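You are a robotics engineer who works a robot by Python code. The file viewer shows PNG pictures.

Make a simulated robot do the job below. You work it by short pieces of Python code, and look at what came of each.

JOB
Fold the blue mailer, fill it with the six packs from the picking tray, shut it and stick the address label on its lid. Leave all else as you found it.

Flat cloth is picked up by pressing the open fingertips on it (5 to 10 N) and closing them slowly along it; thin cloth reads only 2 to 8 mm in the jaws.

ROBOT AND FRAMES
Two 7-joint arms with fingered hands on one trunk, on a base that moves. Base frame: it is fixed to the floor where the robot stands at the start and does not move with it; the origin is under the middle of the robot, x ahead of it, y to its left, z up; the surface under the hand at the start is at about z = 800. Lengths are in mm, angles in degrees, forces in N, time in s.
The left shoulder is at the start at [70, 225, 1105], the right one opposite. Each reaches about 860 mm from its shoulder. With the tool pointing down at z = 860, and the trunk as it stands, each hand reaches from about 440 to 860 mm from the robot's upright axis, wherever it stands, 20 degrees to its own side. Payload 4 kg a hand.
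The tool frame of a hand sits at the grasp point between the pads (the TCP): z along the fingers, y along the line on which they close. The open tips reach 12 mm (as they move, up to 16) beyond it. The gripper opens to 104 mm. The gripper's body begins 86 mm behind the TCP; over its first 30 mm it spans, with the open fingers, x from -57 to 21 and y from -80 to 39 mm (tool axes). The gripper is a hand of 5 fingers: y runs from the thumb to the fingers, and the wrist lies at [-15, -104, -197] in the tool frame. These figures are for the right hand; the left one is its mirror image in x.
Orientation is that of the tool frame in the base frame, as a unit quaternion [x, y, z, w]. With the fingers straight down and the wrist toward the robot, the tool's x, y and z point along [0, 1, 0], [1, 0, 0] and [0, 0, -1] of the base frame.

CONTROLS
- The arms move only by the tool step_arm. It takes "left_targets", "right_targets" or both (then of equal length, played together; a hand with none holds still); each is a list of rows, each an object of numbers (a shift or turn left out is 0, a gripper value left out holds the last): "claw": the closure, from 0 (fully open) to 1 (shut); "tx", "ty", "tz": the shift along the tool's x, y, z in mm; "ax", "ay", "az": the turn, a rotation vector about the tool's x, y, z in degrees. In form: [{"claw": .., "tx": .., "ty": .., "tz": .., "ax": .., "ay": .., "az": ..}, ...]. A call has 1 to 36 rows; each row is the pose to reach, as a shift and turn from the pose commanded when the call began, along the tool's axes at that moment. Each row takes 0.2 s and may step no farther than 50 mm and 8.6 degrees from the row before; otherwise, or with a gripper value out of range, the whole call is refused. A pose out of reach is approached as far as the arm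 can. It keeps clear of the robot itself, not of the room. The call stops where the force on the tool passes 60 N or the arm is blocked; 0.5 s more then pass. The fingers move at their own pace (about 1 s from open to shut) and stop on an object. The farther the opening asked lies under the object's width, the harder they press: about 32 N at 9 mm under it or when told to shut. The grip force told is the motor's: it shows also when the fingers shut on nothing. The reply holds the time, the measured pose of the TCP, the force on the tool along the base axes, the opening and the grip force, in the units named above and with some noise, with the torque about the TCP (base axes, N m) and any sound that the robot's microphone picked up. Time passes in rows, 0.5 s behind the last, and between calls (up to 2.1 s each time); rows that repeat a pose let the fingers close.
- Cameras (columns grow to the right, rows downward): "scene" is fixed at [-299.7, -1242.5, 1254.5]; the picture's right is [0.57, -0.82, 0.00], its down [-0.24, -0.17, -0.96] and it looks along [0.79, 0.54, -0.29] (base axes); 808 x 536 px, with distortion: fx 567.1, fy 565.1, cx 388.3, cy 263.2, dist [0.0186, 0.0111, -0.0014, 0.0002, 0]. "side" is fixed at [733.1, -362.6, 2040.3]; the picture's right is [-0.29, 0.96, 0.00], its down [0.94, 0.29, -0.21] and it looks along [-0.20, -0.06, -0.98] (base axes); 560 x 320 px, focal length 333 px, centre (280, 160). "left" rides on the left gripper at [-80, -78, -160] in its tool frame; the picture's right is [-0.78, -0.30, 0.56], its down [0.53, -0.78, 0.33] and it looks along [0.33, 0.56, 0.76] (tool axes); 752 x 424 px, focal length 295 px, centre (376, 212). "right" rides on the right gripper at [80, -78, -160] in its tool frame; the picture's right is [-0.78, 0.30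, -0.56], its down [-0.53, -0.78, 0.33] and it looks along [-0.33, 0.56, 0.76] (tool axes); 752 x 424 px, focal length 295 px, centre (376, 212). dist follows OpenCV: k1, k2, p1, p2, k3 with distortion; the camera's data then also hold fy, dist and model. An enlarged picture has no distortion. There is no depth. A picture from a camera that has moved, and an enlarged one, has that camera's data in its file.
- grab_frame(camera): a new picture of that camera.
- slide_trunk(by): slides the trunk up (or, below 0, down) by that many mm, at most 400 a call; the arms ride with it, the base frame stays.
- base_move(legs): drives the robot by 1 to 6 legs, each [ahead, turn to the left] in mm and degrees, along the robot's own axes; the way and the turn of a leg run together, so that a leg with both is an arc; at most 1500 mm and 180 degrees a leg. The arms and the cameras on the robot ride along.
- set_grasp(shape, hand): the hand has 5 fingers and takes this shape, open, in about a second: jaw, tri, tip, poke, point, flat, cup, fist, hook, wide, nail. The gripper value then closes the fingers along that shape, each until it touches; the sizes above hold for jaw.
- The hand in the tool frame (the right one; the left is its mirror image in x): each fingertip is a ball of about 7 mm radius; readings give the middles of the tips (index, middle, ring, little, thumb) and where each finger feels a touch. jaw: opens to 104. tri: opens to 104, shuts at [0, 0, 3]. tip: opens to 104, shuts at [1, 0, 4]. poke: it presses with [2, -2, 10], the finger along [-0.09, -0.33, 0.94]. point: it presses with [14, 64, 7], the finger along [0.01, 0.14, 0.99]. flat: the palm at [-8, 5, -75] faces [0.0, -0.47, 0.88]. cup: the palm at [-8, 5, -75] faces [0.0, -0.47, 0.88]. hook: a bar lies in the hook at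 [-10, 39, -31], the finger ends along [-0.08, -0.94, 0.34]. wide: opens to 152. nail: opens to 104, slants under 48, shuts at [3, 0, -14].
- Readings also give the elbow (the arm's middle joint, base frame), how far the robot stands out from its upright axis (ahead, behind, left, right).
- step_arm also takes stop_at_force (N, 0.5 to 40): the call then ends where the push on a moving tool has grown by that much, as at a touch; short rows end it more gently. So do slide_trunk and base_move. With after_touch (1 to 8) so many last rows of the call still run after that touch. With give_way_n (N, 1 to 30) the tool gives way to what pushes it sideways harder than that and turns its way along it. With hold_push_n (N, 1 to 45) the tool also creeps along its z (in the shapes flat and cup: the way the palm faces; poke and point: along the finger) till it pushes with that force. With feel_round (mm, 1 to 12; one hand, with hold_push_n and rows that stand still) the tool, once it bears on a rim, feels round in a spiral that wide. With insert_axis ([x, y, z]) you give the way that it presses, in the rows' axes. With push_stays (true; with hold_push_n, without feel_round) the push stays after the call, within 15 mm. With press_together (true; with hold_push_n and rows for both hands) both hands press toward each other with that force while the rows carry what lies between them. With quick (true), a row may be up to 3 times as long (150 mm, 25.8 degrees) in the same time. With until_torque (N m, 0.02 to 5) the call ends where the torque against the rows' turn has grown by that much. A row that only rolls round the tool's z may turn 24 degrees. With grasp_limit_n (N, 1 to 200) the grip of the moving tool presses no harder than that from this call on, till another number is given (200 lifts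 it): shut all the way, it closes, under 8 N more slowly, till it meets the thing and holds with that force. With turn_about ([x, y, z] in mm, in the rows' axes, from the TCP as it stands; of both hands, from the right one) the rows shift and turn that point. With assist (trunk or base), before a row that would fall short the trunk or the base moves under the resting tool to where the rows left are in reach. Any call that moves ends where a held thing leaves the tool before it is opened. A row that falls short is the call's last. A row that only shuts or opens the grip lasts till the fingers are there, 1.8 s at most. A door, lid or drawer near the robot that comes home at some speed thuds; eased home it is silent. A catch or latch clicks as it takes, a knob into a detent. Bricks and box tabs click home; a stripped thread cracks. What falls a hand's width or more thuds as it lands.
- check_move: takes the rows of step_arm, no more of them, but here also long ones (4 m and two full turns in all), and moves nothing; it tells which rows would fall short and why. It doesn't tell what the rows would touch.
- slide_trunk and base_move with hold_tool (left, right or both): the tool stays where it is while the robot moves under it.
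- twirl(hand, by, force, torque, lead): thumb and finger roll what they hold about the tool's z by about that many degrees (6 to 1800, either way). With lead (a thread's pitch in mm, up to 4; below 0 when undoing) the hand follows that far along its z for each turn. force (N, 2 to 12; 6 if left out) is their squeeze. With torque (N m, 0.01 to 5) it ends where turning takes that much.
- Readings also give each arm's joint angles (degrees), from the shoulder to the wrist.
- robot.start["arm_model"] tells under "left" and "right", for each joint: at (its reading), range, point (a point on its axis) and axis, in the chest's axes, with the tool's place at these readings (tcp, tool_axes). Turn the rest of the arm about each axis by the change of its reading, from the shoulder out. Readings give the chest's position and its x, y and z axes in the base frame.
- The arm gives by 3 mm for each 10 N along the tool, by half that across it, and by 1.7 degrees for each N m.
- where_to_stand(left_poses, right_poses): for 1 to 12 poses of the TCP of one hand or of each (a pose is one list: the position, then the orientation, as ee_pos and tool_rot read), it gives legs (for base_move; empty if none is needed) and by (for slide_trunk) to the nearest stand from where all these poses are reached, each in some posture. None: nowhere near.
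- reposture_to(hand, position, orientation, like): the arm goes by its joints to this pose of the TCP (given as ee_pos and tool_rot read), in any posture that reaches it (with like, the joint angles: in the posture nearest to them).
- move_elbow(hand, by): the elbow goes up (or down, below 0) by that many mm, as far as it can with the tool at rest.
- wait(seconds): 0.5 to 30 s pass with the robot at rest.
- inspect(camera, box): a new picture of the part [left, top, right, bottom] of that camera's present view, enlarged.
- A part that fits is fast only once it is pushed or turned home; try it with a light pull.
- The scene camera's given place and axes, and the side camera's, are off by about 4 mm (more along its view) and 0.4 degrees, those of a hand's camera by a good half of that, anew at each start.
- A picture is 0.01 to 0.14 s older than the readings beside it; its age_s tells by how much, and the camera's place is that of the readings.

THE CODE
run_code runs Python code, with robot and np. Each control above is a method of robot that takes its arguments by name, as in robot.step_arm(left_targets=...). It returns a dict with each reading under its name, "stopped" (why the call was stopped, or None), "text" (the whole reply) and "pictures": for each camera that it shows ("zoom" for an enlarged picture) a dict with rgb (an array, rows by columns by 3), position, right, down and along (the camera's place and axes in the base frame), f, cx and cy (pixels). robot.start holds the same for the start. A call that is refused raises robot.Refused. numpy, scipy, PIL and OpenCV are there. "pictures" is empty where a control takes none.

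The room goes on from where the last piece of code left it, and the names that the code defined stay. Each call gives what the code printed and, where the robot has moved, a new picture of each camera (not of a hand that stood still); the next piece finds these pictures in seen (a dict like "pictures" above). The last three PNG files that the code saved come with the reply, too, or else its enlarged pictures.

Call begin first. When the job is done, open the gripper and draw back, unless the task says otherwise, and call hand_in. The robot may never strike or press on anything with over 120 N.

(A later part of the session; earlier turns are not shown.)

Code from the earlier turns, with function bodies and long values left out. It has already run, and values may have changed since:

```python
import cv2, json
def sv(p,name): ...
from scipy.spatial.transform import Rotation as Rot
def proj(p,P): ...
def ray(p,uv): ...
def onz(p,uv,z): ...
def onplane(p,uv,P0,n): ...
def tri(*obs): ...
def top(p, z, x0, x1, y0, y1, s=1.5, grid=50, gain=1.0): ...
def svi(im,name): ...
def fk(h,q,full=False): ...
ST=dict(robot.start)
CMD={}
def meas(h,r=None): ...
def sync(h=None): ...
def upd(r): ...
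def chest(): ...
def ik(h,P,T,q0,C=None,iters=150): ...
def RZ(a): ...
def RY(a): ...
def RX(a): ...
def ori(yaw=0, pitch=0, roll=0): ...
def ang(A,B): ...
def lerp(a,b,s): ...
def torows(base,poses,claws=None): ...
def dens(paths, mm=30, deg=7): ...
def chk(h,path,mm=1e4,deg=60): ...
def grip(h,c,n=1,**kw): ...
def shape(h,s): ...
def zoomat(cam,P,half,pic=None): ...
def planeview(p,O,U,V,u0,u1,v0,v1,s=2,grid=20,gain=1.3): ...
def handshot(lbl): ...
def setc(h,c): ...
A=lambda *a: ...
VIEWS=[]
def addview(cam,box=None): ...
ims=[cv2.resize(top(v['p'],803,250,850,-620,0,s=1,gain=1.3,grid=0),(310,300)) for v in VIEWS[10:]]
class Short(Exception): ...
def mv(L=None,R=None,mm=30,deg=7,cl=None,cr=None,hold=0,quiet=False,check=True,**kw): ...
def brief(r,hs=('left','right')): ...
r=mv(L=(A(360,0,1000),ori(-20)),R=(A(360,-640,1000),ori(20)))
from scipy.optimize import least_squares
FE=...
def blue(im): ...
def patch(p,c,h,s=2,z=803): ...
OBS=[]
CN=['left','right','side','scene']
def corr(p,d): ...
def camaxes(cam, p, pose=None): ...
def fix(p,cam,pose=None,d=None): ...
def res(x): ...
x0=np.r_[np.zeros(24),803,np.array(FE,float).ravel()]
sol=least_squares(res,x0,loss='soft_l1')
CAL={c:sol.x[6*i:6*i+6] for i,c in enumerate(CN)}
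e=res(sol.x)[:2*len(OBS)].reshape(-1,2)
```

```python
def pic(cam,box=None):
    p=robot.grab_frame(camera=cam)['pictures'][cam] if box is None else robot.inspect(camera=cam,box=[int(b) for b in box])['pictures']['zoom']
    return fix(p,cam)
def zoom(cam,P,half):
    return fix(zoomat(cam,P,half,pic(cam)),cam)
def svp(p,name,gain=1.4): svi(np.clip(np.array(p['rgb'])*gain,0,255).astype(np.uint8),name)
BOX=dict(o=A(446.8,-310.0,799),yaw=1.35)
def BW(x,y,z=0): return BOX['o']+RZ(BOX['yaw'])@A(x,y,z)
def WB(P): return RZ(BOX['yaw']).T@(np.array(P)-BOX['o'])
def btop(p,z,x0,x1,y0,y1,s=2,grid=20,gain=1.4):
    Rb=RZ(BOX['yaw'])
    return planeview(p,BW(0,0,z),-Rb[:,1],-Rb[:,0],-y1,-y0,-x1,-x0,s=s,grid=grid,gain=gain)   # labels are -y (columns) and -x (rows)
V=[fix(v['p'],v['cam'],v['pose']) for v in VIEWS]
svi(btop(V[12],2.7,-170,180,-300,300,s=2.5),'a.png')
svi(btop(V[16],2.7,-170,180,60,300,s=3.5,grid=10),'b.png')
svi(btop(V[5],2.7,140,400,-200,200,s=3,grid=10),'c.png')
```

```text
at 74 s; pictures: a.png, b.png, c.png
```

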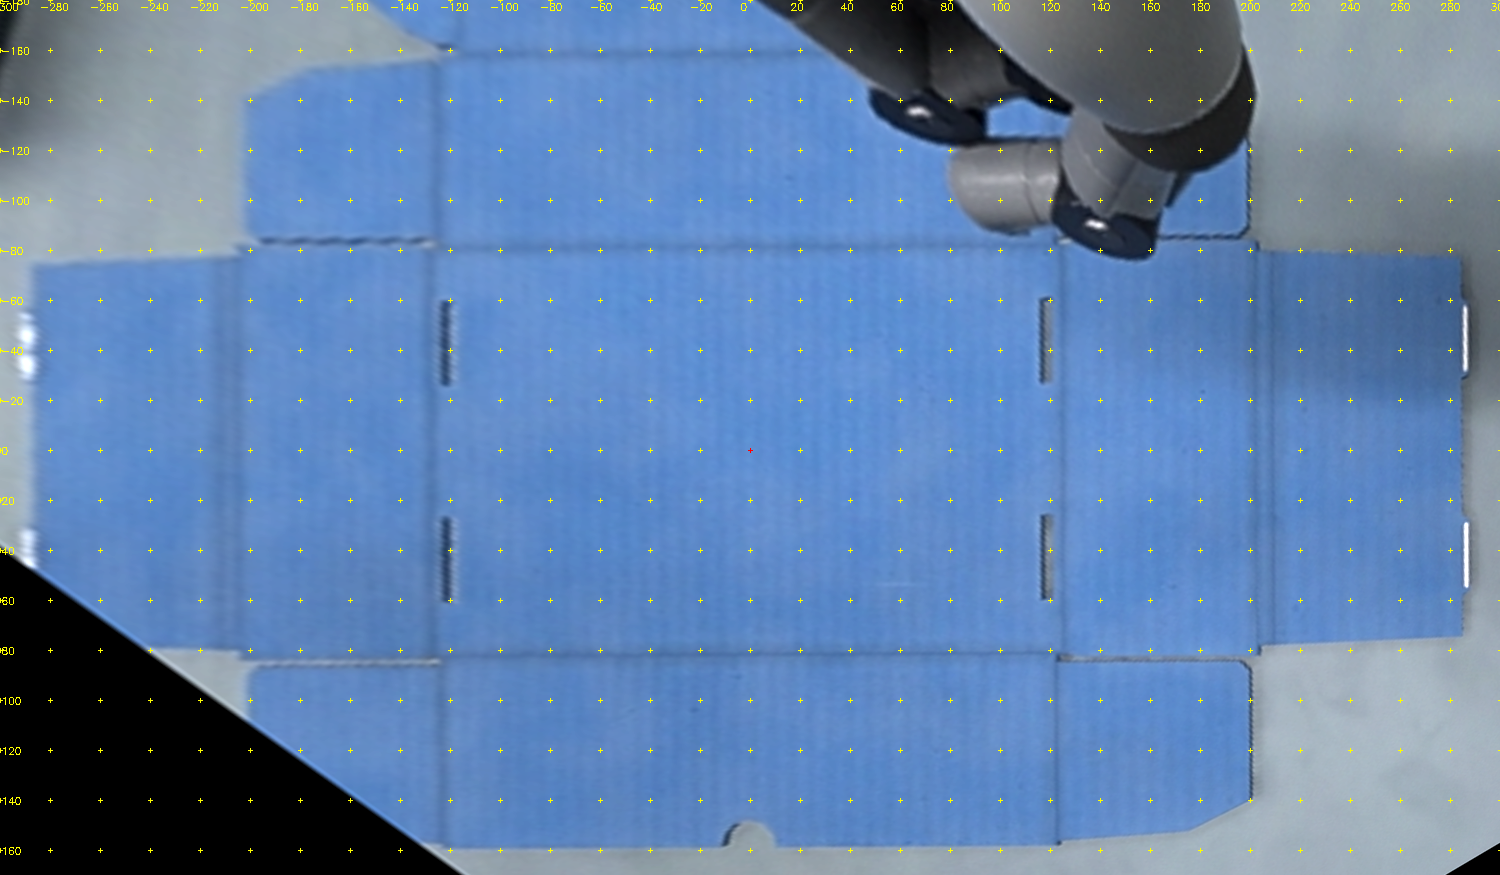

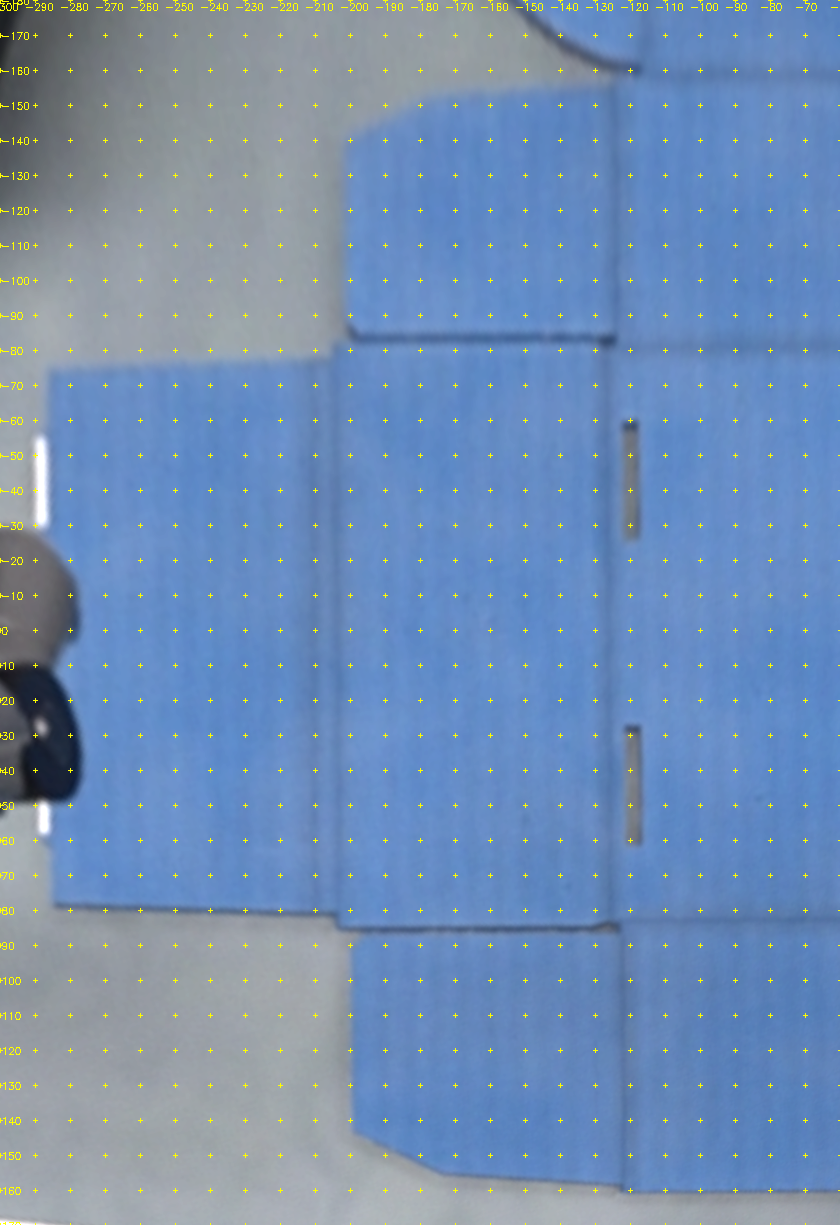

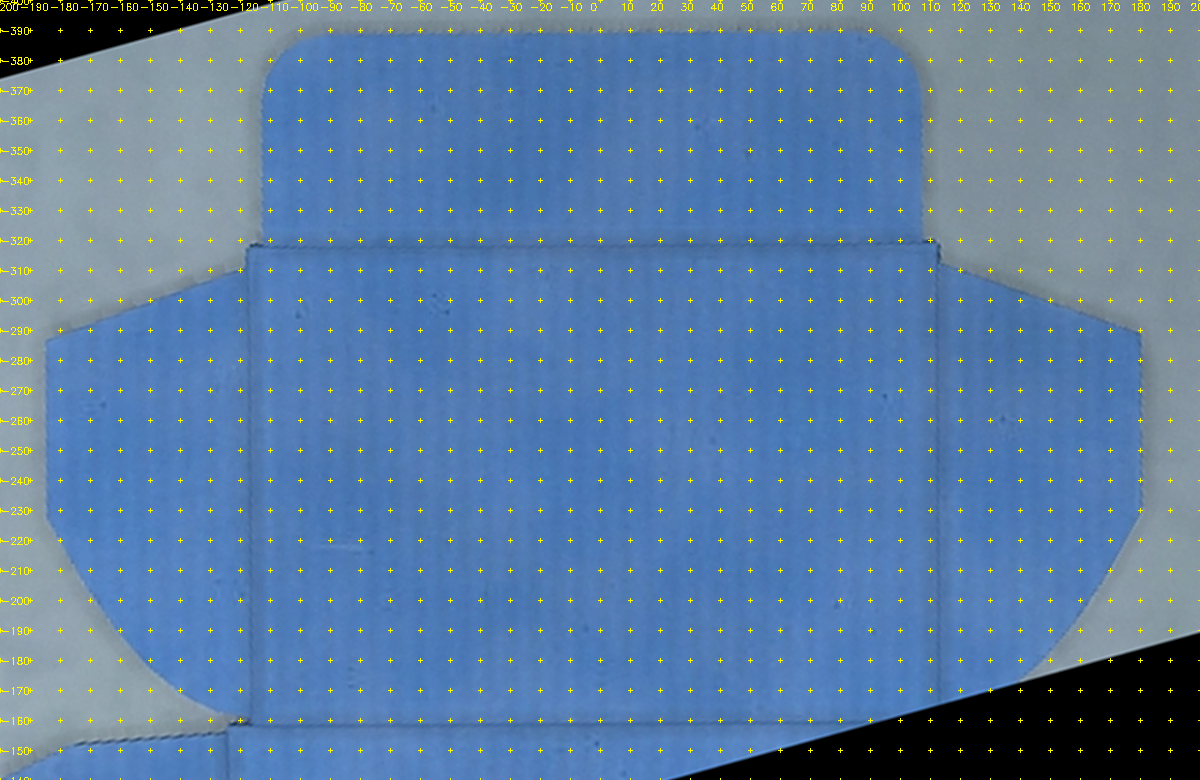

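```python
BOX=dict(o=A(446.5,-309.2,799),yaw=1.6)
ANG=dict(F=0,B=0,FL=0,FR=0,BL=0,BR=0,L=0,R=0,L2=0,R2=0,L3=0,R3=0,lid=0,tuck=0,WL=0,WR=0)
def panels(a=None):
    a={**ANG,**(a or {})}; out={}
    def H(pt,ax,th):
        Rm=Rot.from_rotvec(np.array(ax,float)*np.radians(th)).as_matrix(); p=A(pt[0],pt[1],1.5); M=np.eye(4); M[:3,:3]=Rm; M[:3,3]=p-Rm@p; return M
    W=np.eye(4); W[:3,:3]=RZ(BOX['yaw']); W[:3,3]=BOX['o']
    def add(n,M,poly):
        P=np.array([[x,y,1.5,1] for x,y in poly]); out[n]=((W@M@P.T).T[:,:3],W@M)
    add('base',np.eye(4),[(-81.5,-125.5),(81.5,-125.5),(81.5,125.5),(-81.5,125.5)])
    for n,sx in(('F',-1),('B',1)):
        M=H((sx*81.5,0),(0,-sx,0),a[n]); add(n,M,[(sx*81.5,-123),(sx*159,-123),(sx*159,123),(sx*81.5,123)])
        for m,sy in(('L',1),('R',-1)):
            add(n+m,M@H((0,sy*123),(sy,0,0),a[n+m]),[(sx*x,sy*y) for x,y in((84.5,123),(157,123),(153,176),(141,200),(84.5,200))])
        if n=='B':
            M=M@H((159,0),(0,-1,0),a['lid']); add('lid',M,[(159,-115),(319,-115),(319,115),(159,115)])
            add('tuck',M@H((319,0),(0,-1,0),a['tuck']),[(319,-110),(372,-110),(385,-104),(390,-90),(390,90),(385,104),(372,110),(319,110)])
            for m,sy in(('WL',1),('WR',-1)):
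                add(m,M@H((0,sy*115),(sy,0,0),a[m]),[(x,sy*y) for x,y in((160,115),(163,128),(176,146),(200,165),(228,182.5),(288,182.5),(312,115))])
    for m,sy in(('L',1),('R',-1)):
        M=H((0,sy*125.5),(sy,0,0),a[m]); add(m,M,[(-83,sy*125.5),(83,sy*125.5),(83,sy*204),(-83,sy*204)])
        M=M@H((0,sy*204),(sy,0,0),a[m+'2']); add(m+'2',M,[(-79,sy*204),(79,sy*204),(79,sy*210.5),(-79,sy*210.5)])
        M=M@H((0,sy*210.5),(sy,0,0),a[m+'3']); add(m+'3',M,[(-79,sy*210.5),(79,sy*210.5),(76,sy*285.5),(-76,sy*285.5)])
    return out
def overlay(p,a=None,gain=1.4,only=None,pts=()):
    im=np.ascontiguousarray(np.clip(np.array(p['rgb'])*gain,0,255).astype(np.uint8))
    for n,(P,M) in panels(a).items():
        if only and n not in only: continue
        uv=proj(p,P)
        if (uv[:,0]>-5000).all(): cv2.polylines(im,[np.round(uv*8).astype(np.int32)],True,(255,230,0),1,cv2.LINE_AA,3)
    for P in pts: cv2.drawMarker(im,tuple(int(round(v)) for v in proj(p,P)),(255,0,0),cv2.MARKER_CROSS,9,1)
    return im
def tip(h,i=0):
    P,T=meas(h); return P+T@np.array(ST[h+'_fingertips'][i])
def at(h,W,T,off=None,i=0):
    off=np.array(ST[h+'_fingertips'][i] if off is None else off,float)
    return (np.array(W,float)-T@off,T)
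def rel(h,d): return (CMD[h][0]+np.array(d,float),CMD[h][1])
def mv1(h,p,c=None,**kw):
    return mv(**{'L' if h=='left' else 'R':p},**({('cl' if h=='left' else 'cr'):c}),**kw)
def wait(s=0.5):
    return upd(robot.wait(seconds=s))
shape('right','point'); wait(); print(ST['right_fingertips'])
T=ori(20,0)
mv(R=at('right',BW(-200,-230,25),T))
print(tip('right'))
r=mv(R=rel('right',[0,0,-26]),mm=1.5,stop_at_force=3); print(r['text']); print(tip('right'))
r=wait(1); brief(r); print(tip('right'))
```

```text
[[14.2, 63.3, 0.2], [-10.0, -6.5, -57.6], [-25.1, -9.2, -62.7], [-37.1, -10.1, -66.7], [17.2, 30.9, -27.3]]
R [ 197.6 -576.6  823.5] F [-0.7, 0.9, 0.3] T [-0.03, -0.04, -0.02] w 95.9 g 0.1
  off right [-0.8  3.1 -0.7] 0.2
[ 252.19920608 -541.56436444  823.46939541]
R [ 198.8 -577.2  806.2] F [-0.7, -0.6, 1.1] T [0.03, -0.12, -0.02] w 95.9 g 0.0
  t 81.8 stopped: stopped in row 16 (right hand): the force on the tool changed by as much as was asked; the commanded pose now lies on the row's line, as far along as the tool got | right_touch: [[14.0, 63.2, 4.3], -, -, -, -] / stopped in row 16 (right hand): the force on the tool changed by as much as was asked; the commanded pose now lies on the row's line, as far along as the tool got
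  off right [0.4 2.5 8. ] 0.2
clock: 81.8
left_ee_pos: [359.7, 1.5, 1001.7]
left_tool_rot: [0.821, 0.572, 0.001, 0.002]
left_wrist_force: [-0.2, 0.0, -0.1]
left_ft_torque: [-0.02, 0.04, -0.02]
left_gripper_width: 0.0
left_gripper_force: 0.1
left_shape: fist
left_fingertips: [[-5.5, -4.9, -57.2], [9.6, -7.1, -57.2], [25.2, -9.8, -62.8], [36.9, -10.1, -67.3], [-20.6, 18.0, -19.5]]
left_joint angles: [91.2, 73.9, -108.0, 115.2, 64.8, -40.4, 29.9]
left_elbow: [23.4, 229.1, 1280.8]
right_ee_pos: [198.8, -577.2, 806.2]
right_tool_rot: [0.573, 0.819, 0.001, 0.001]
right_wrist_force: [-0.7, -0.6, 1.1]
right_ft_torque: [0.03, -0.12, -0.02]
right_gripper_width: 95.9
right_gripper_force: 0.0
right_shape: point
right_fingertips: [[14.2, 63.3, 0.2], [-10.0, -6.5, -57.6], [-25.1, -9.2, -62.7], [-37.1, -10.1, -66.7], [18.0, 30.4, -27.1]]
right_touch: [[14.0, 63.2, 4.3], -, -, -, -]
right_joint angles: [45.7, 74.9, -109.2, 123.8, -15.2, -39.2, 91.0]
right_elbow: [30.8, -846.4, 1205.9]
right joints allow a turn about the tool's z of: [120.0, -40.0]
trunk travel left (down, up): [-781.0, 159.0]
robot x, y, heading: [-138.7, -311.2, 2.7]
stands out: [555.0, 270.0, 608.0, 610.0]
chest position: [-133.9, -315.5, 1286.5]
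chest axes: [[0.9991, 0.0423, 0.0001], [-0.0423, 0.9991, -0.0001], [-0.0001, 0.0001, 1.0]]
stopped in row 16 (right hand): the force on the tool changed by as much as was asked; the commanded pose now lies on the row's line, as far along as the tool got
[ 253.39920608 -542.16436444  806.16939541]
L [ 359.8    1.5 1001.7] F [-0.1, -0.21, 0.06] T [-0.02, -0.04, -0.02] w 0.0 g 0.1
R [ 198.7 -577.3  806.1] F [-0.34, -0.69, 1.87] T [0.02, -0.1, -0.01] w 95.9 g 0.1
  t 82.8 stopped: None | right_touch: [[13.9, 62.9, 5.4], -, -, -, -]
[ 253.29920608 -542.26436444  806.06939541]
at 83 s; pictures: scene, right, side
```

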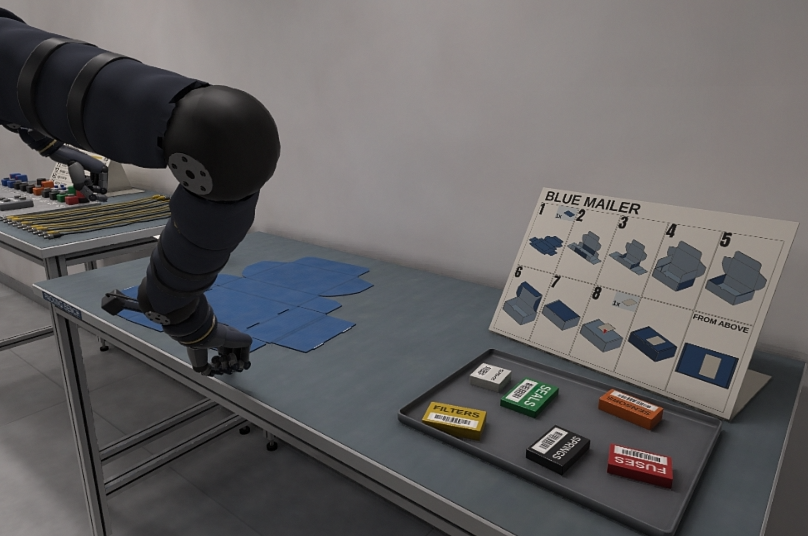

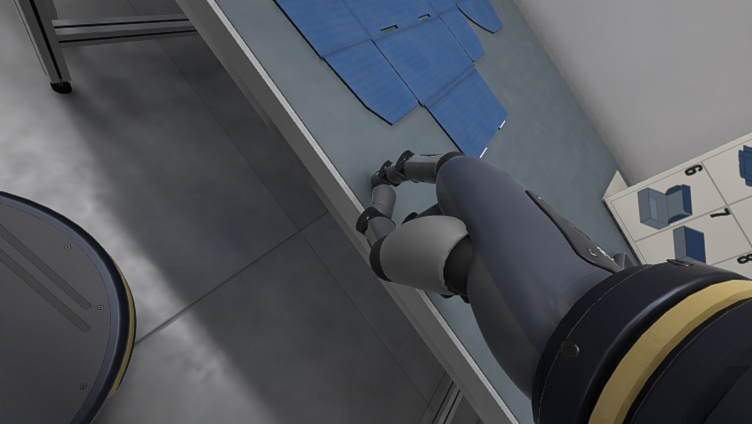

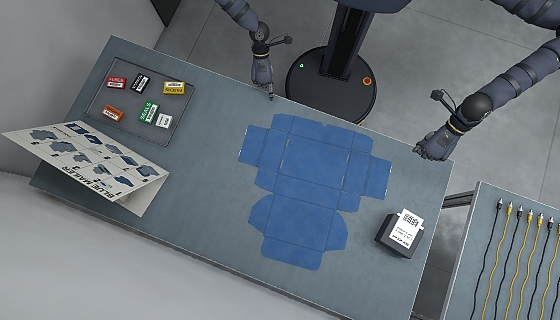

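```python
BOX['o'][2]=800
mv(R=rel('right',[0,0,30]),quiet=True)
shape('left','jaw')
TL=ori(-85)
mv(L=[(BW(5,40,120),TL),(BW(5,30,25),TL)],cl=0.25)
r=mv(L=rel('left',[0,0,-16]),mm=1.5,stop_at_force=3)
r=mv(L=[CMD['left']]*6,hold_push_n=18,push_stays=True); print(r['text'])
```

```text
L [ 449.9 -278.8  827.8] F [-0.5, -0.3, 1.3] T [-0.02, 0.01, 0.02] w 77.9 g 0.0
  off left [-0.8  0.3  2.8] 0.5
L [ 450.3 -279.2  815.3] F [0.4, -0.1, 1.4] T [-0.05, 0.0, 0.02] w 77.8 g 0.0
  t 90.7 stopped: stopped in row 11 (left hand): the force on the tool changed by as much as was asked; the commanded pose now lies on the row's line, as far along as the tool got | left_touch: [-, [6.6, 46.5, 11.2], -, -, -] / stopped in row 11 (left hand): the force on the tool changed by as much as was asked; the commanded pose now lies on the row's line, as far along as the tool got
  off left [-0.4 -0.1  6.3] 0.5
L [ 450.7 -280.2  815.4] F [-1.73, 0.94, 14.78] T [0.01, 0.08, 0.01] w 79.8 g 4.6
  t 92.4 stopped: None | left_still pressing with: 18 / left_touch: [[-10.7, 50.5, 11.1], [7.4, 44.5, 11.6], -, -, [-5.2, -54.3, 10.5]]
clock: 92.4
left_ee_pos: [450.7, -280.2, 815.4]
left_tool_rot: [0.999, 0.042, 0.006, 0.004]
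left_wrist_force: [-2.6, 1.3, 17.5]
left_mean force: [-1.73, 0.94, 14.78]
left_still pressing with: 18
left_ft_torque: [0.01, 0.08, 0.01]
left_gripper_width: 79.8
left_gripper_force: 4.6
left_shape: jaw
left_fingertips: [[-5.3, 45.0, 5.0], [10.9, 43.9, 3.6], [26.9, 46.3, -0.2], [44.1, 48.9, -15.2], [-1.2, -48.6, 3.4]]
left_touch: [[-10.7, 50.5, 11.1], [7.4, 44.5, 11.6], -, -, [-5.2, -54.3, 10.5]]
left_joint angles: [63.5, 12.1, -93.2, 46.3, 115.5, -46.6, -72.5]
left_elbow: [214.9, -25.8, 1138.2]
right_ee_pos: [195.8, -577.4, 835.6]
right_tool_rot: [0.573, 0.82, 0.001, 0.002]
right_wrist_force: [-0.5, -0.2, -0.7]
right_mean force: [-0.18, 0.14, -0.03]
right_ft_torque: [-0.02, 0.02, 0.0]
right_gripper_width: 95.9
right_gripper_force: 0.0
right_shape: point
right_fingertips: [[13.9, 61.9, 0.0], [-10.0, -6.5, -57.6], [-25.1, -9.2, -62.7], [-37.1, -10.1, -66.7], [18.0, 30.4, -27.1]]
right_joint angles: [48.5, 78.3, -108.6, 128.7, -9.5, -40.0, 85.7]
right_elbow: [19.7, -853.4, 1227.7]
left joints allow a turn about the tool's z of: [20.0, -20.0]
trunk travel left (down, up): [-781.0, 159.0]
robot x, y, heading: [-138.7, -311.2, 2.7]
stands out: [648.0, 270.0, 344.0, 615.0]
chest position: [-137.4, -316.2, 1287.9]
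chest axes: [[0.9991, 0.0424, 0.0022], [-0.0424, 0.9991, 0.0], [-0.0022, -0.0001, 1.0]]
at 92 s; pictures: scene, right, left, side
```

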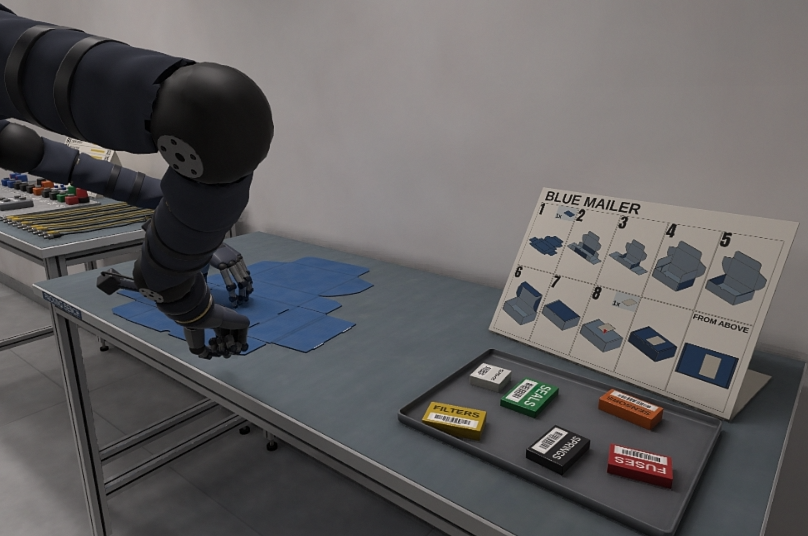

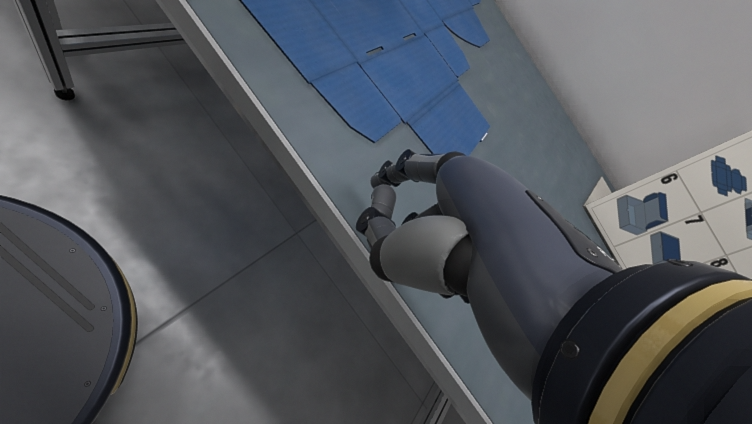

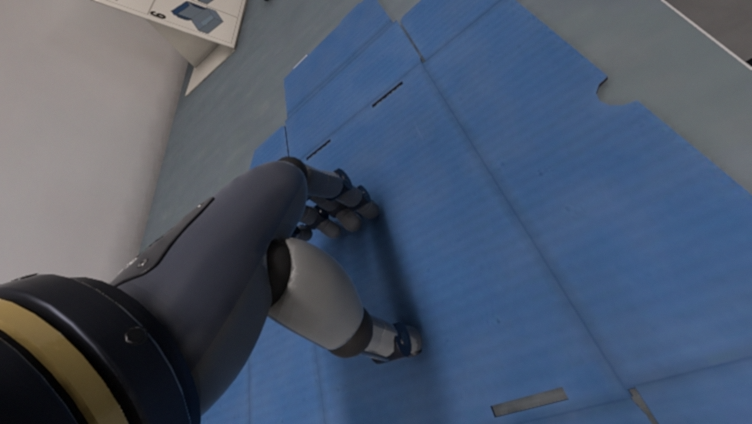

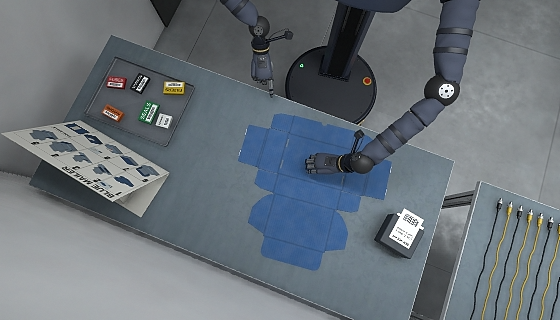

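```python
def touches(h):
    t=ST.get(h+'_touch'); return t
def upd(r):
    for h in('left','right'): ST.pop(h+'_touch',None); ST.pop(h+'_mean force',None)
    for k,v in r.items():
        if k!='pictures': ST[k]=v
    return r
def btouch(h):
    P,T=meas(h); t=ST.get(h+'_touch')
    if t is None: return None
    if isinstance(t,str): t=eval(t.replace(' -,',' None,').replace('[-,','[None,').replace(' -]',' None]').replace(' -,',' None,'))
    return [None if (x is None or isinstance(x,str)) else WB(P+T@np.array(x,float)).round(1).tolist() for x in t]
BOX['o'][2]=800.6
TR=ori(12,10)
mv(R=[at('right',BW(-175,-55,35),TR),at('right',BW(-172,-55,14),TR)])
r=mv(R=rel('right',[0,0,-11]),mm=1,stop_at_force=2); print(WB(tip('right')),repr(ST.get('right_touch')))
print(btouch('right'))
mv(R=rel('right',[0,0,0.7]),quiet=True)
r=mv(R=rel('right',[14,0,0]),mm=0.7,stop_at_force=4); print(WB(tip('right')),btouch('right'))
svp(zoom('left',BW(-159,-55,3),50),'a.png')
```

```text
R [ 219.4 -395.3  803.1] F [-0.7, -0.3, 0.3] T [0.02, 0.01, -0.03] w 95.9 g 0.0
  t 95.1 stopped: None | left_still pressing with: 18 / left_touch: [[-9.9, 48.7, 11.2], [7.2, 44.1, 10.6], -, -, [-4.2, -53.7, 10.0]]
R [ 219.3 -395.4  795.8] F [-0.2, -0.9, 0.1] T [-0.02, -0.04, -0.01] w 0.0 g 0.1
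  t 97.6 stopped: stopped in row 10 (right hand): the force on the tool changed by as much as was asked; the commanded pose now lies on the row's line, as far along as the tool got | left_still pressing with: 18 / left_touch: [[-10.2, 49.5, 11.2], [6.7, 43.8, 11.6], -, -, [-4.3, -53.9, 9.9]] / right_touch: [[14.4, 62.5, 6.6], -, -, -, -] / stopped in row 10 (right hand): the force on the tool changed by as much as was asked; the commanded pose now lies on the row's line, as far along as the tool got
  off right [-0.1 -0.1  2.9] 0.1
[-170.51531519  -54.79361467    7.32857029] [[14.4, 62.5, 6.6], None, None, None, None]
[[-170.4, -54.4, -0.5], None, None, None, None]
R [ 227.9 -395.1  796.7] F [-0.6, -0.8, 0.1] T [-0.02, -0.03, 0.02] w 0.1 g 0.1
  t 102.1 stopped: stopped in row 17 (right hand): the force on the tool changed by as much as was asked; the commanded pose now lies on the row's line, as far along as the tool got | left_still pressing with: 18 / left_touch: [[-10.3, 49.1, 10.4], [7.0, 44.3, 10.6], -, -, [-5.0, -53.9, 10.2]] / right_touch: [[12.9, 65.7, 6.4], -, -, -, -] / stopped in row 17 (right hand): the force on the tool changed by as much as was asked; the commanded pose now lies on the row's line, as far along as the tool got
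  off right [-5.4  0.3  0.2] 0.4
[-162.94796125  -55.04882007    7.07696475] [[-158.6, -54.9, 1.5], None, None, None, None]
at 102 s; pictures: scene, right, side, a.png
```

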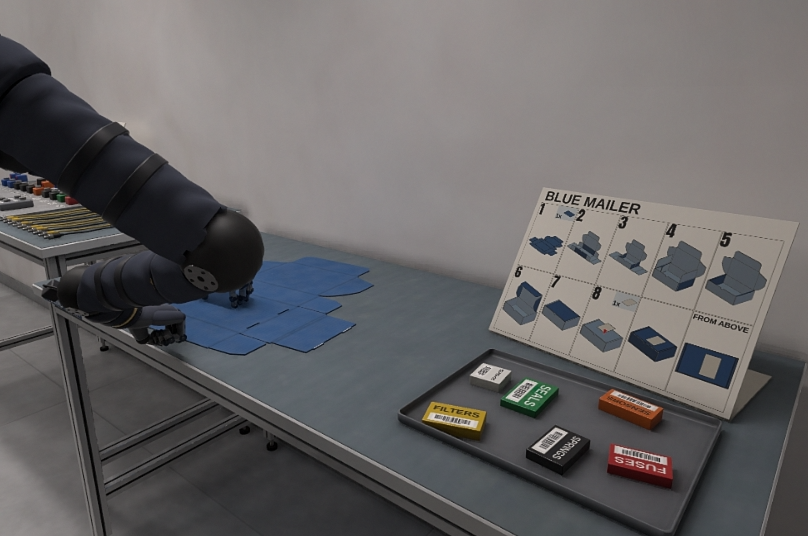

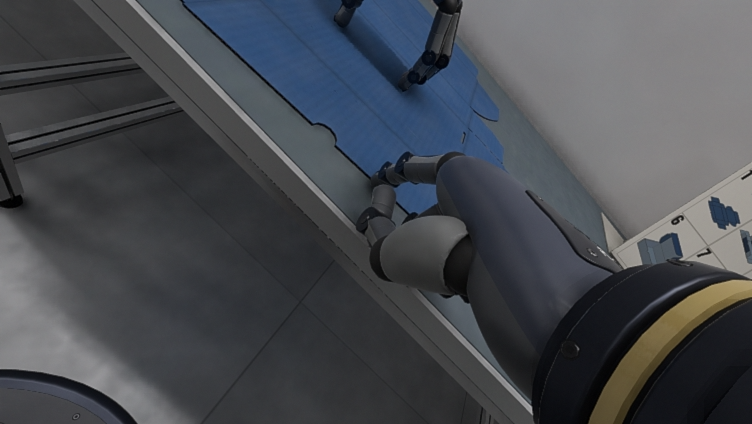

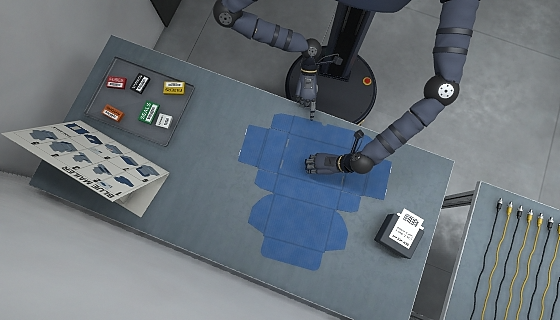

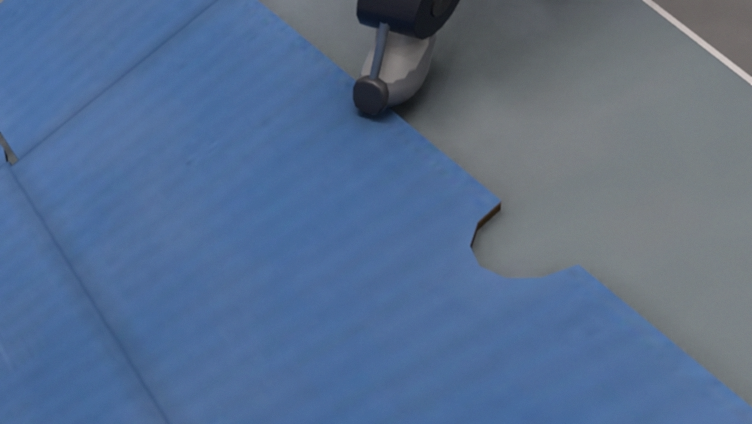

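```python
r=mv(R=rel('right',[1.2,0,-0.9]),mm=0.7,hold=3); print(WB(tip('right')),btouch('right'))
r=mv(R=rel('right',[0.3,0,3]),mm=0.7,hold=3); print(WB(tip('right')),btouch('right'))
svp(zoom('left',BW(-159,-35,3),50),'a.png')
```

```text
R [ 228.9 -394.   796.9] F [-1.19, 0.45, 2.31] T [0.05, -0.2, 0.06] w 0.1 g 0.1
  t 103.7 stopped: None | left_still pressing with: 18 / left_touch: [[-9.5, 49.6, 11.1], [7.0, 44.2, 10.0], -, -, [-4.5, -53.4, 10.1]] / right_touch: [[14.1, 64.0, 5.4], -, -, -, -]
[-161.84457211  -54.12634691    7.22561959] [[-159.6, -53.2, 2.4], None, None, None, None]
R [ 229.2 -396.7  797.8] F [-0.02, 0.21, 0.71] T [0.01, -0.02, -0.01] w 0.1 g 0.1
  t 105.3 stopped: None | left_still pressing with: 18 / left_touch: [[-9.9, 49.0, 9.9], [7.0, 44.0, 11.5], -, -, [-5.0, -53.9, 10.0]] / right_touch: [[12.4, 63.4, 6.0], -, -, -, -]
[-162.81337529  -57.03723242    8.31524826] [[-159.4, -57.9, 2.3], None, None, None, None]
at 105 s; pictures: scene, side, a.png
```

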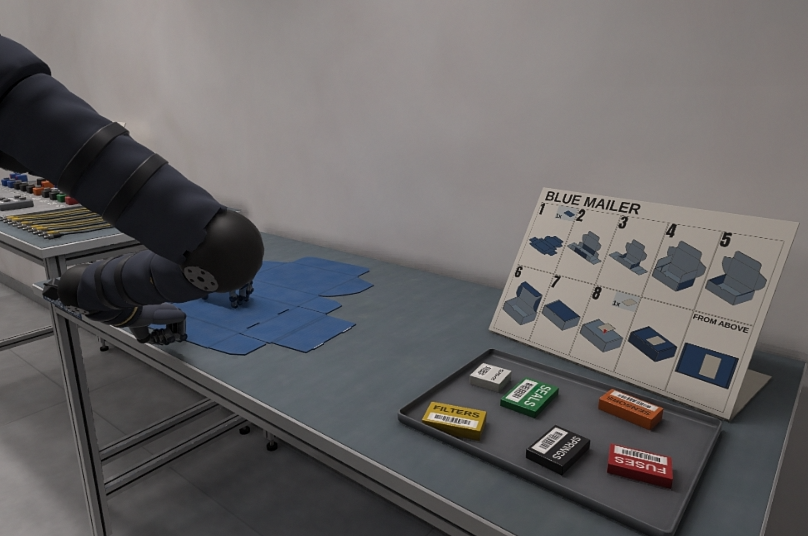

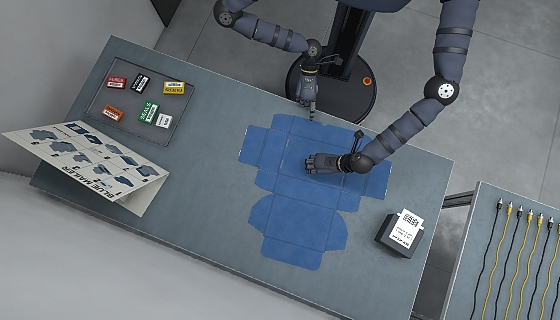

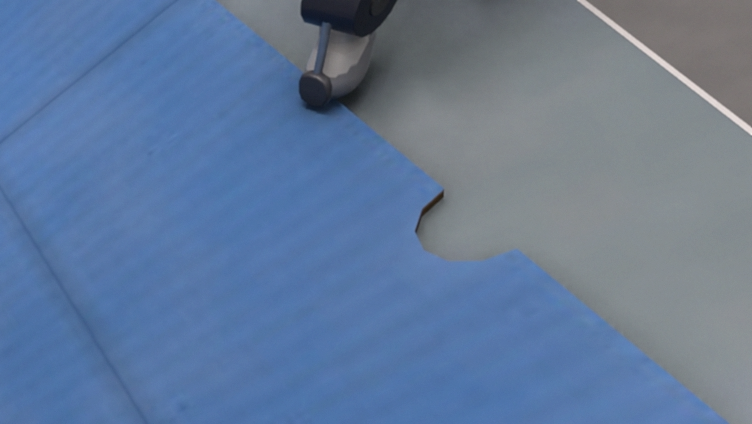

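```python
def brief(r,hs=('left','right')):
    for h in hs:
        print(h[0].upper(),WB(r[h+'_ee_pos']).round(1),'F',r.get(h+'_mean force',r[h+'_wrist_force']),'T',r[h+'_ft_torque'],'w',r[h+'_gripper_width'],'g',r[h+'_gripper_force'],'touch',btouch(h))
    ex=[l for l in r['text'].split('\n') if not any(l.startswith(s) for s in ('clock','left_ee','right_ee','left_tool','right_tool','left_wrist','right_wrist','left_ft','right_ft','left_grip','right_grip','left_shape','right_shape','left_fingertips','right_fingertips','left_joint','right_joint','left_elbow','right_elbow','trunk travel','robot x','stands out','chest ','left joints allow','right joints allow','left_mean','right_mean','left_touch','right_touch','stopped in row'))]
    if r['stopped'] or ex: print('  t',r['clock'],'stopped:',(r['stopped'] or '')[:75],'|',' / '.join(ex))
mv(R=rel('right',[-5,0,45]),quiet=True)
shape('right','nail'); setc('right',0.6); print(ST['right_fingertips'])
TR=ori(5,6)
mv(R=[at('right',BW(-172,-55,45),TR,i=4),at('right',BW(-172,-55,16),TR,i=4)])
r=mv(R=rel('right',[0,0,-12]),mm=1,stop_at_force=3); print(WB(tip('right',4)),WB(tip('right',0)),repr(ST.get('right_touch')),ST['right_fingertips'])
svp(zoom('left',BW(-150,-45,3),50),'a.png'); svp(zoom('right',BW(-150,-55,3),50),'b.png')
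```

```text
[[1.0, 27.4, -13.3], [-8.9, -4.0, -46.9], [-24.5, -6.6, -55.1], [-35.9, -8.2, -62.0], [1.2, -28.0, -14.8]]
R [-140.2  -52.9    3.1] F [0.9, 0.1, 0.2] T [0.01, -0.02, 0.02] w 40.6 g 0.0 touch None
  t 109.9 stopped:  | left_still pressing with: 18
  off right [ 2.3  1.6 -1.1] 0.3
R [-140.4  -55.9   -4.6] F [0.3, -0.7, 1.2] T [-0.02, 0.05, -0.01] w 41.5 g 0.1 touch [None, None, None, None, [-172.0, -60.8, -0.6]]
  t 112.5 stopped: stopped in row 10 (right hand): the force on the tool changed by as much as | left_still pressing with: 18
  off right [ 2.2 -1.4  3.2] 0.6
[-171.32157812  -56.20853458    7.18710789] [-114.32311834  -53.15077929   11.18156854] [None, None, None, None, [-3.1, -31.3, -7.0]] [[1.2, 27.6, -13.2], [-8.9, -4.0, -46.9], [-24.5, -6.6, -55.1], [-35.9, -8.2, -62.0], [1.4, -29.6, -14.7]]
at 112 s; pictures: scene, right, side, a.png, b.png
```

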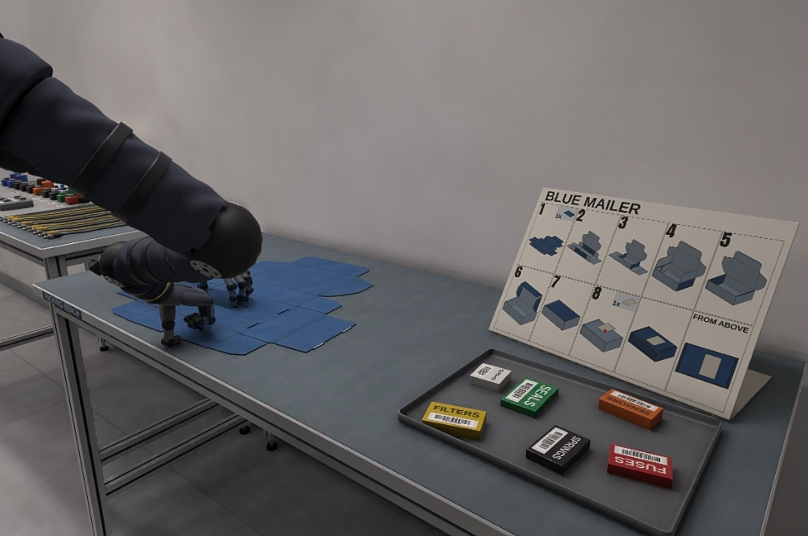

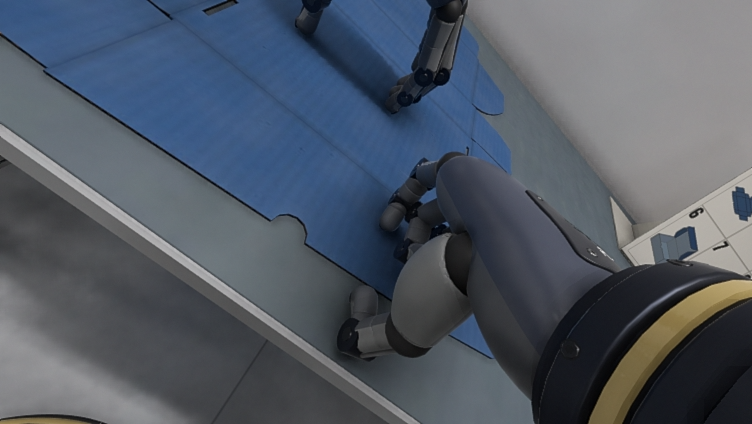

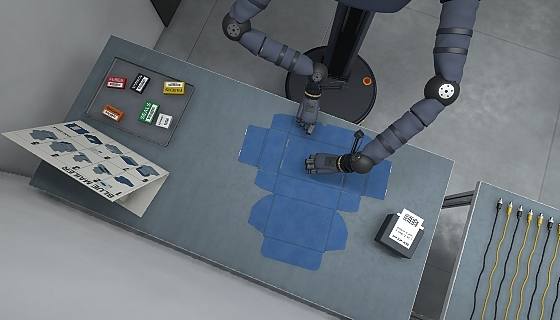

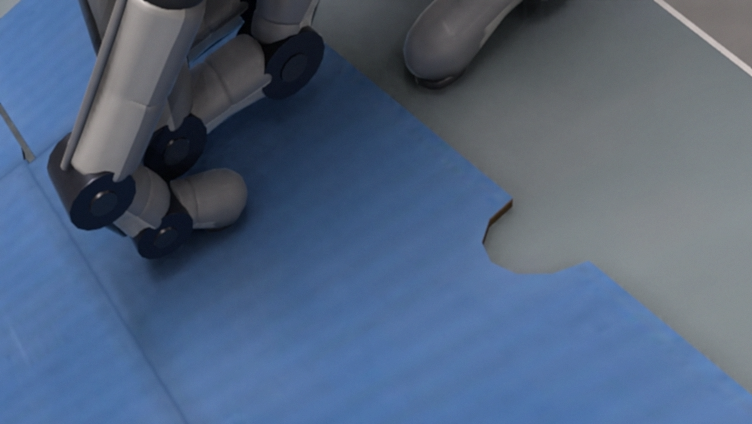

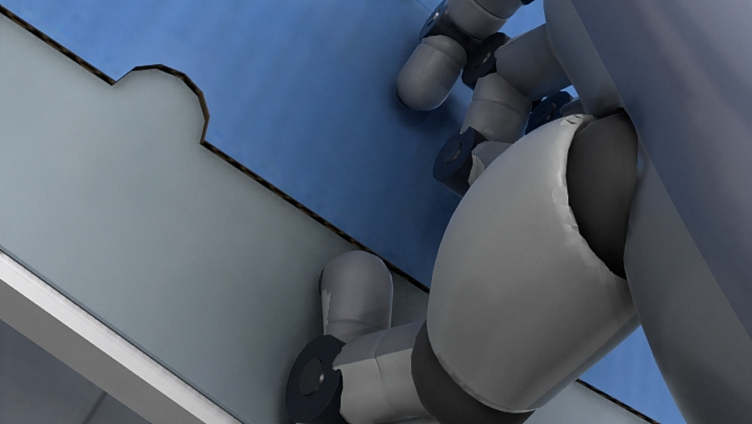

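```python
mv(R=rel('right',[0,0,-1.0]),hold=2)
for k in range(5):
    r=mv(R=rel('right',[2.5,0,0]),mm=1.25,hold=2); print(WB(tip('right',4)).round(1))
    if np.linalg.norm(r['right_wrist_force'])>9: break
svp(zoom('left',BW(-150,-45,3),50),'a.png'); svp(zoom('right',BW(-150,-55,3),50),'b.png')
```

```text
R [-140.6  -55.5   -4.5] F [-1.11, -1.26, 3.54] T [-0.05, 0.09, 0.04] w 40.6 g 0.1 touch [None, None, None, None, [-171.1, -58.9, -0.2]]
  t 113.3 stopped:  | left_still pressing with: 18
R [-141.6  -55.8   -5.9] F [-1.57, -0.66, 3.14] T [-0.04, 0.13, 0.01] w 40.6 g 0.0 touch [None, None, None, None, [-172.6, -59.3, -2.3]]
  t 114.2 stopped:  | left_still pressing with: 18
  off right [-3.7  0.1 -0.3] 0.1
[-171.6  -54.8    6.3]
R [-136.7  -55.5   -4.5] F [-1.06, 0.26, 3.06] T [-0.02, 0.1, 0.0] w 40.6 g 0.0 touch [None, None, None, None, [-167.8, -59.2, -0.1]]
  t 115.1 stopped:  | left_still pressing with: 18
[-167.1  -56.5    7.7]
R [-133.8  -53.5   -4.5] F [-2.09, -1.09, 3.06] T [-0.04, 0.07, 0.04] w 41.9 g 0.0 touch [None, None, None, None, [-163.7, -57.1, 0.2]]
  t 116.0 stopped:  | left_still pressing with: 18
  off right [-1.   2.6  1.1] 0.1
[-164.2  -54.5    7.6]
R [-133.4  -55.1   -3.9] F [-4.67, -1.74, 2.84] T [0.01, 0.07, 0.02] w 41.0 g 0.1 touch [None, None, None, None, [-160.8, -58.1, 0.3]]
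  t 117.0 stopped:  | left_still pressing with: 18
  off right [-3.   1.   1.7] 0.1
[-164.8  -55.     8.6]
R [-133.4  -54.7   -4.1] F [-8.52, -2.1, 4.1] T [-0.03, 0.08, -0.01] w 41.0 g 0.0 touch [None, None, None, None, [-160.2, -58.3, 0.1]]
  t 117.9 stopped:  | left_still pressing with: 18
  off right [-5.5  1.4  1.5] 0.4
[-164.7  -54.7    8.6]
at 118 s; pictures: scene, right, side, a.png, b.png
```

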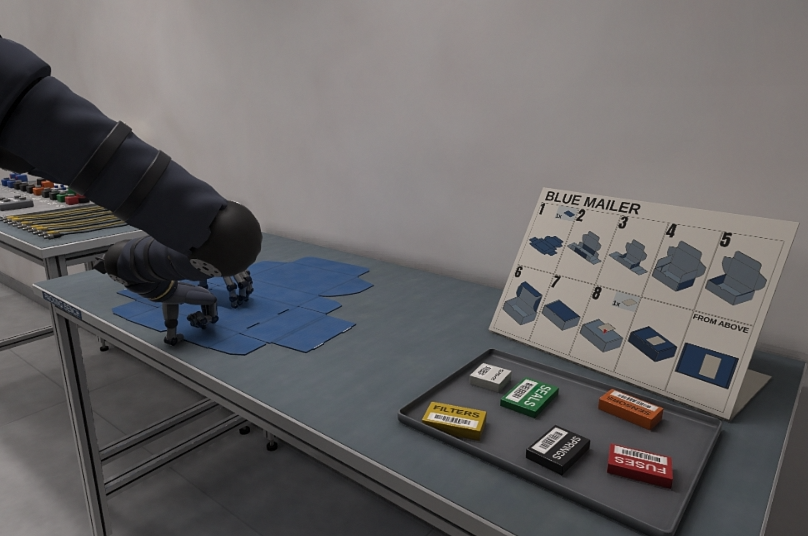

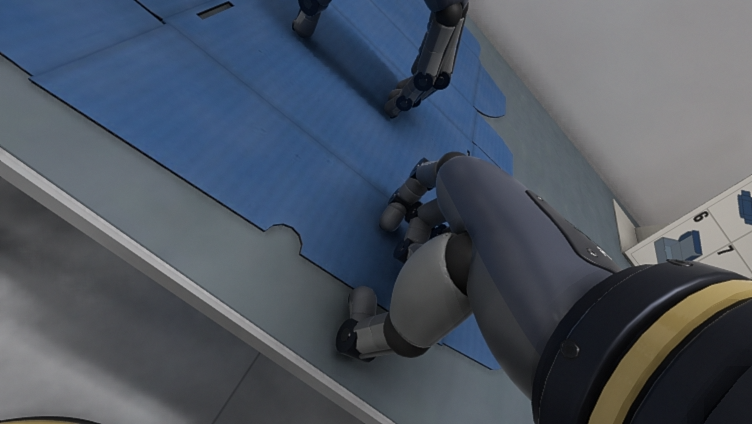

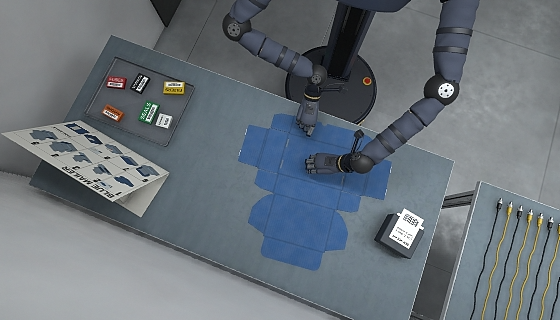

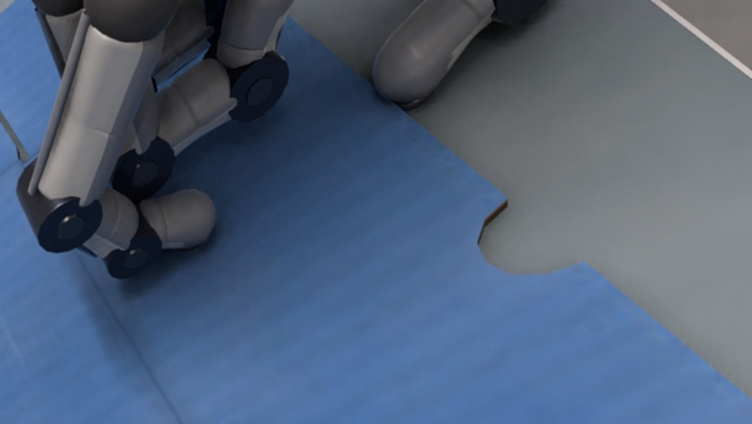

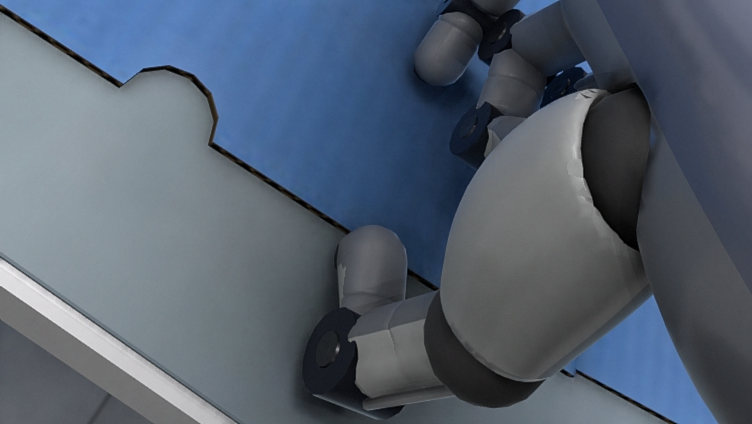

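```python
def arcpt(P,hp,ax,th):
    # rotate world point P about a hinge (box-frame point hp, box-frame axis ax)
    c=BW(*hp); Rm=Rot.from_rotvec(RZ(BOX['yaw'])@np.array(ax,float)*np.radians(th)).as_matrix()
    return c+Rm@(np.array(P)-c)
C0=CMD['right']; E0=BW(-159+5,-57,1)
def fpose(th): return (C0[0]+arcpt(E0,(-81.5,0,1.5),(0,1,0),th)-E0,C0[1])
r=mv(R=[fpose(t) for t in (1.5,3,4.5,6,8)],hold=2); print(WB(tip('right',4)).round(1))
svp(zoom('right',BW(-150,-55,3),50),'b.png')
```

```text
R [-133.3  -55.9    2.2] F [-6.91, -1.82, -1.21] T [-0.03, -0.04, 0.07] w 41.0 g 0.0 touch [None, None, None, None, [-157.7, -57.6, 7.0]]
  t 119.7 stopped:  | left_still pressing with: 18
  off right [-6.   0.2 -2.3] 0.2
[-162.4  -54.9   14.4]
at 120 s; pictures: scene, right, side, b.png
```

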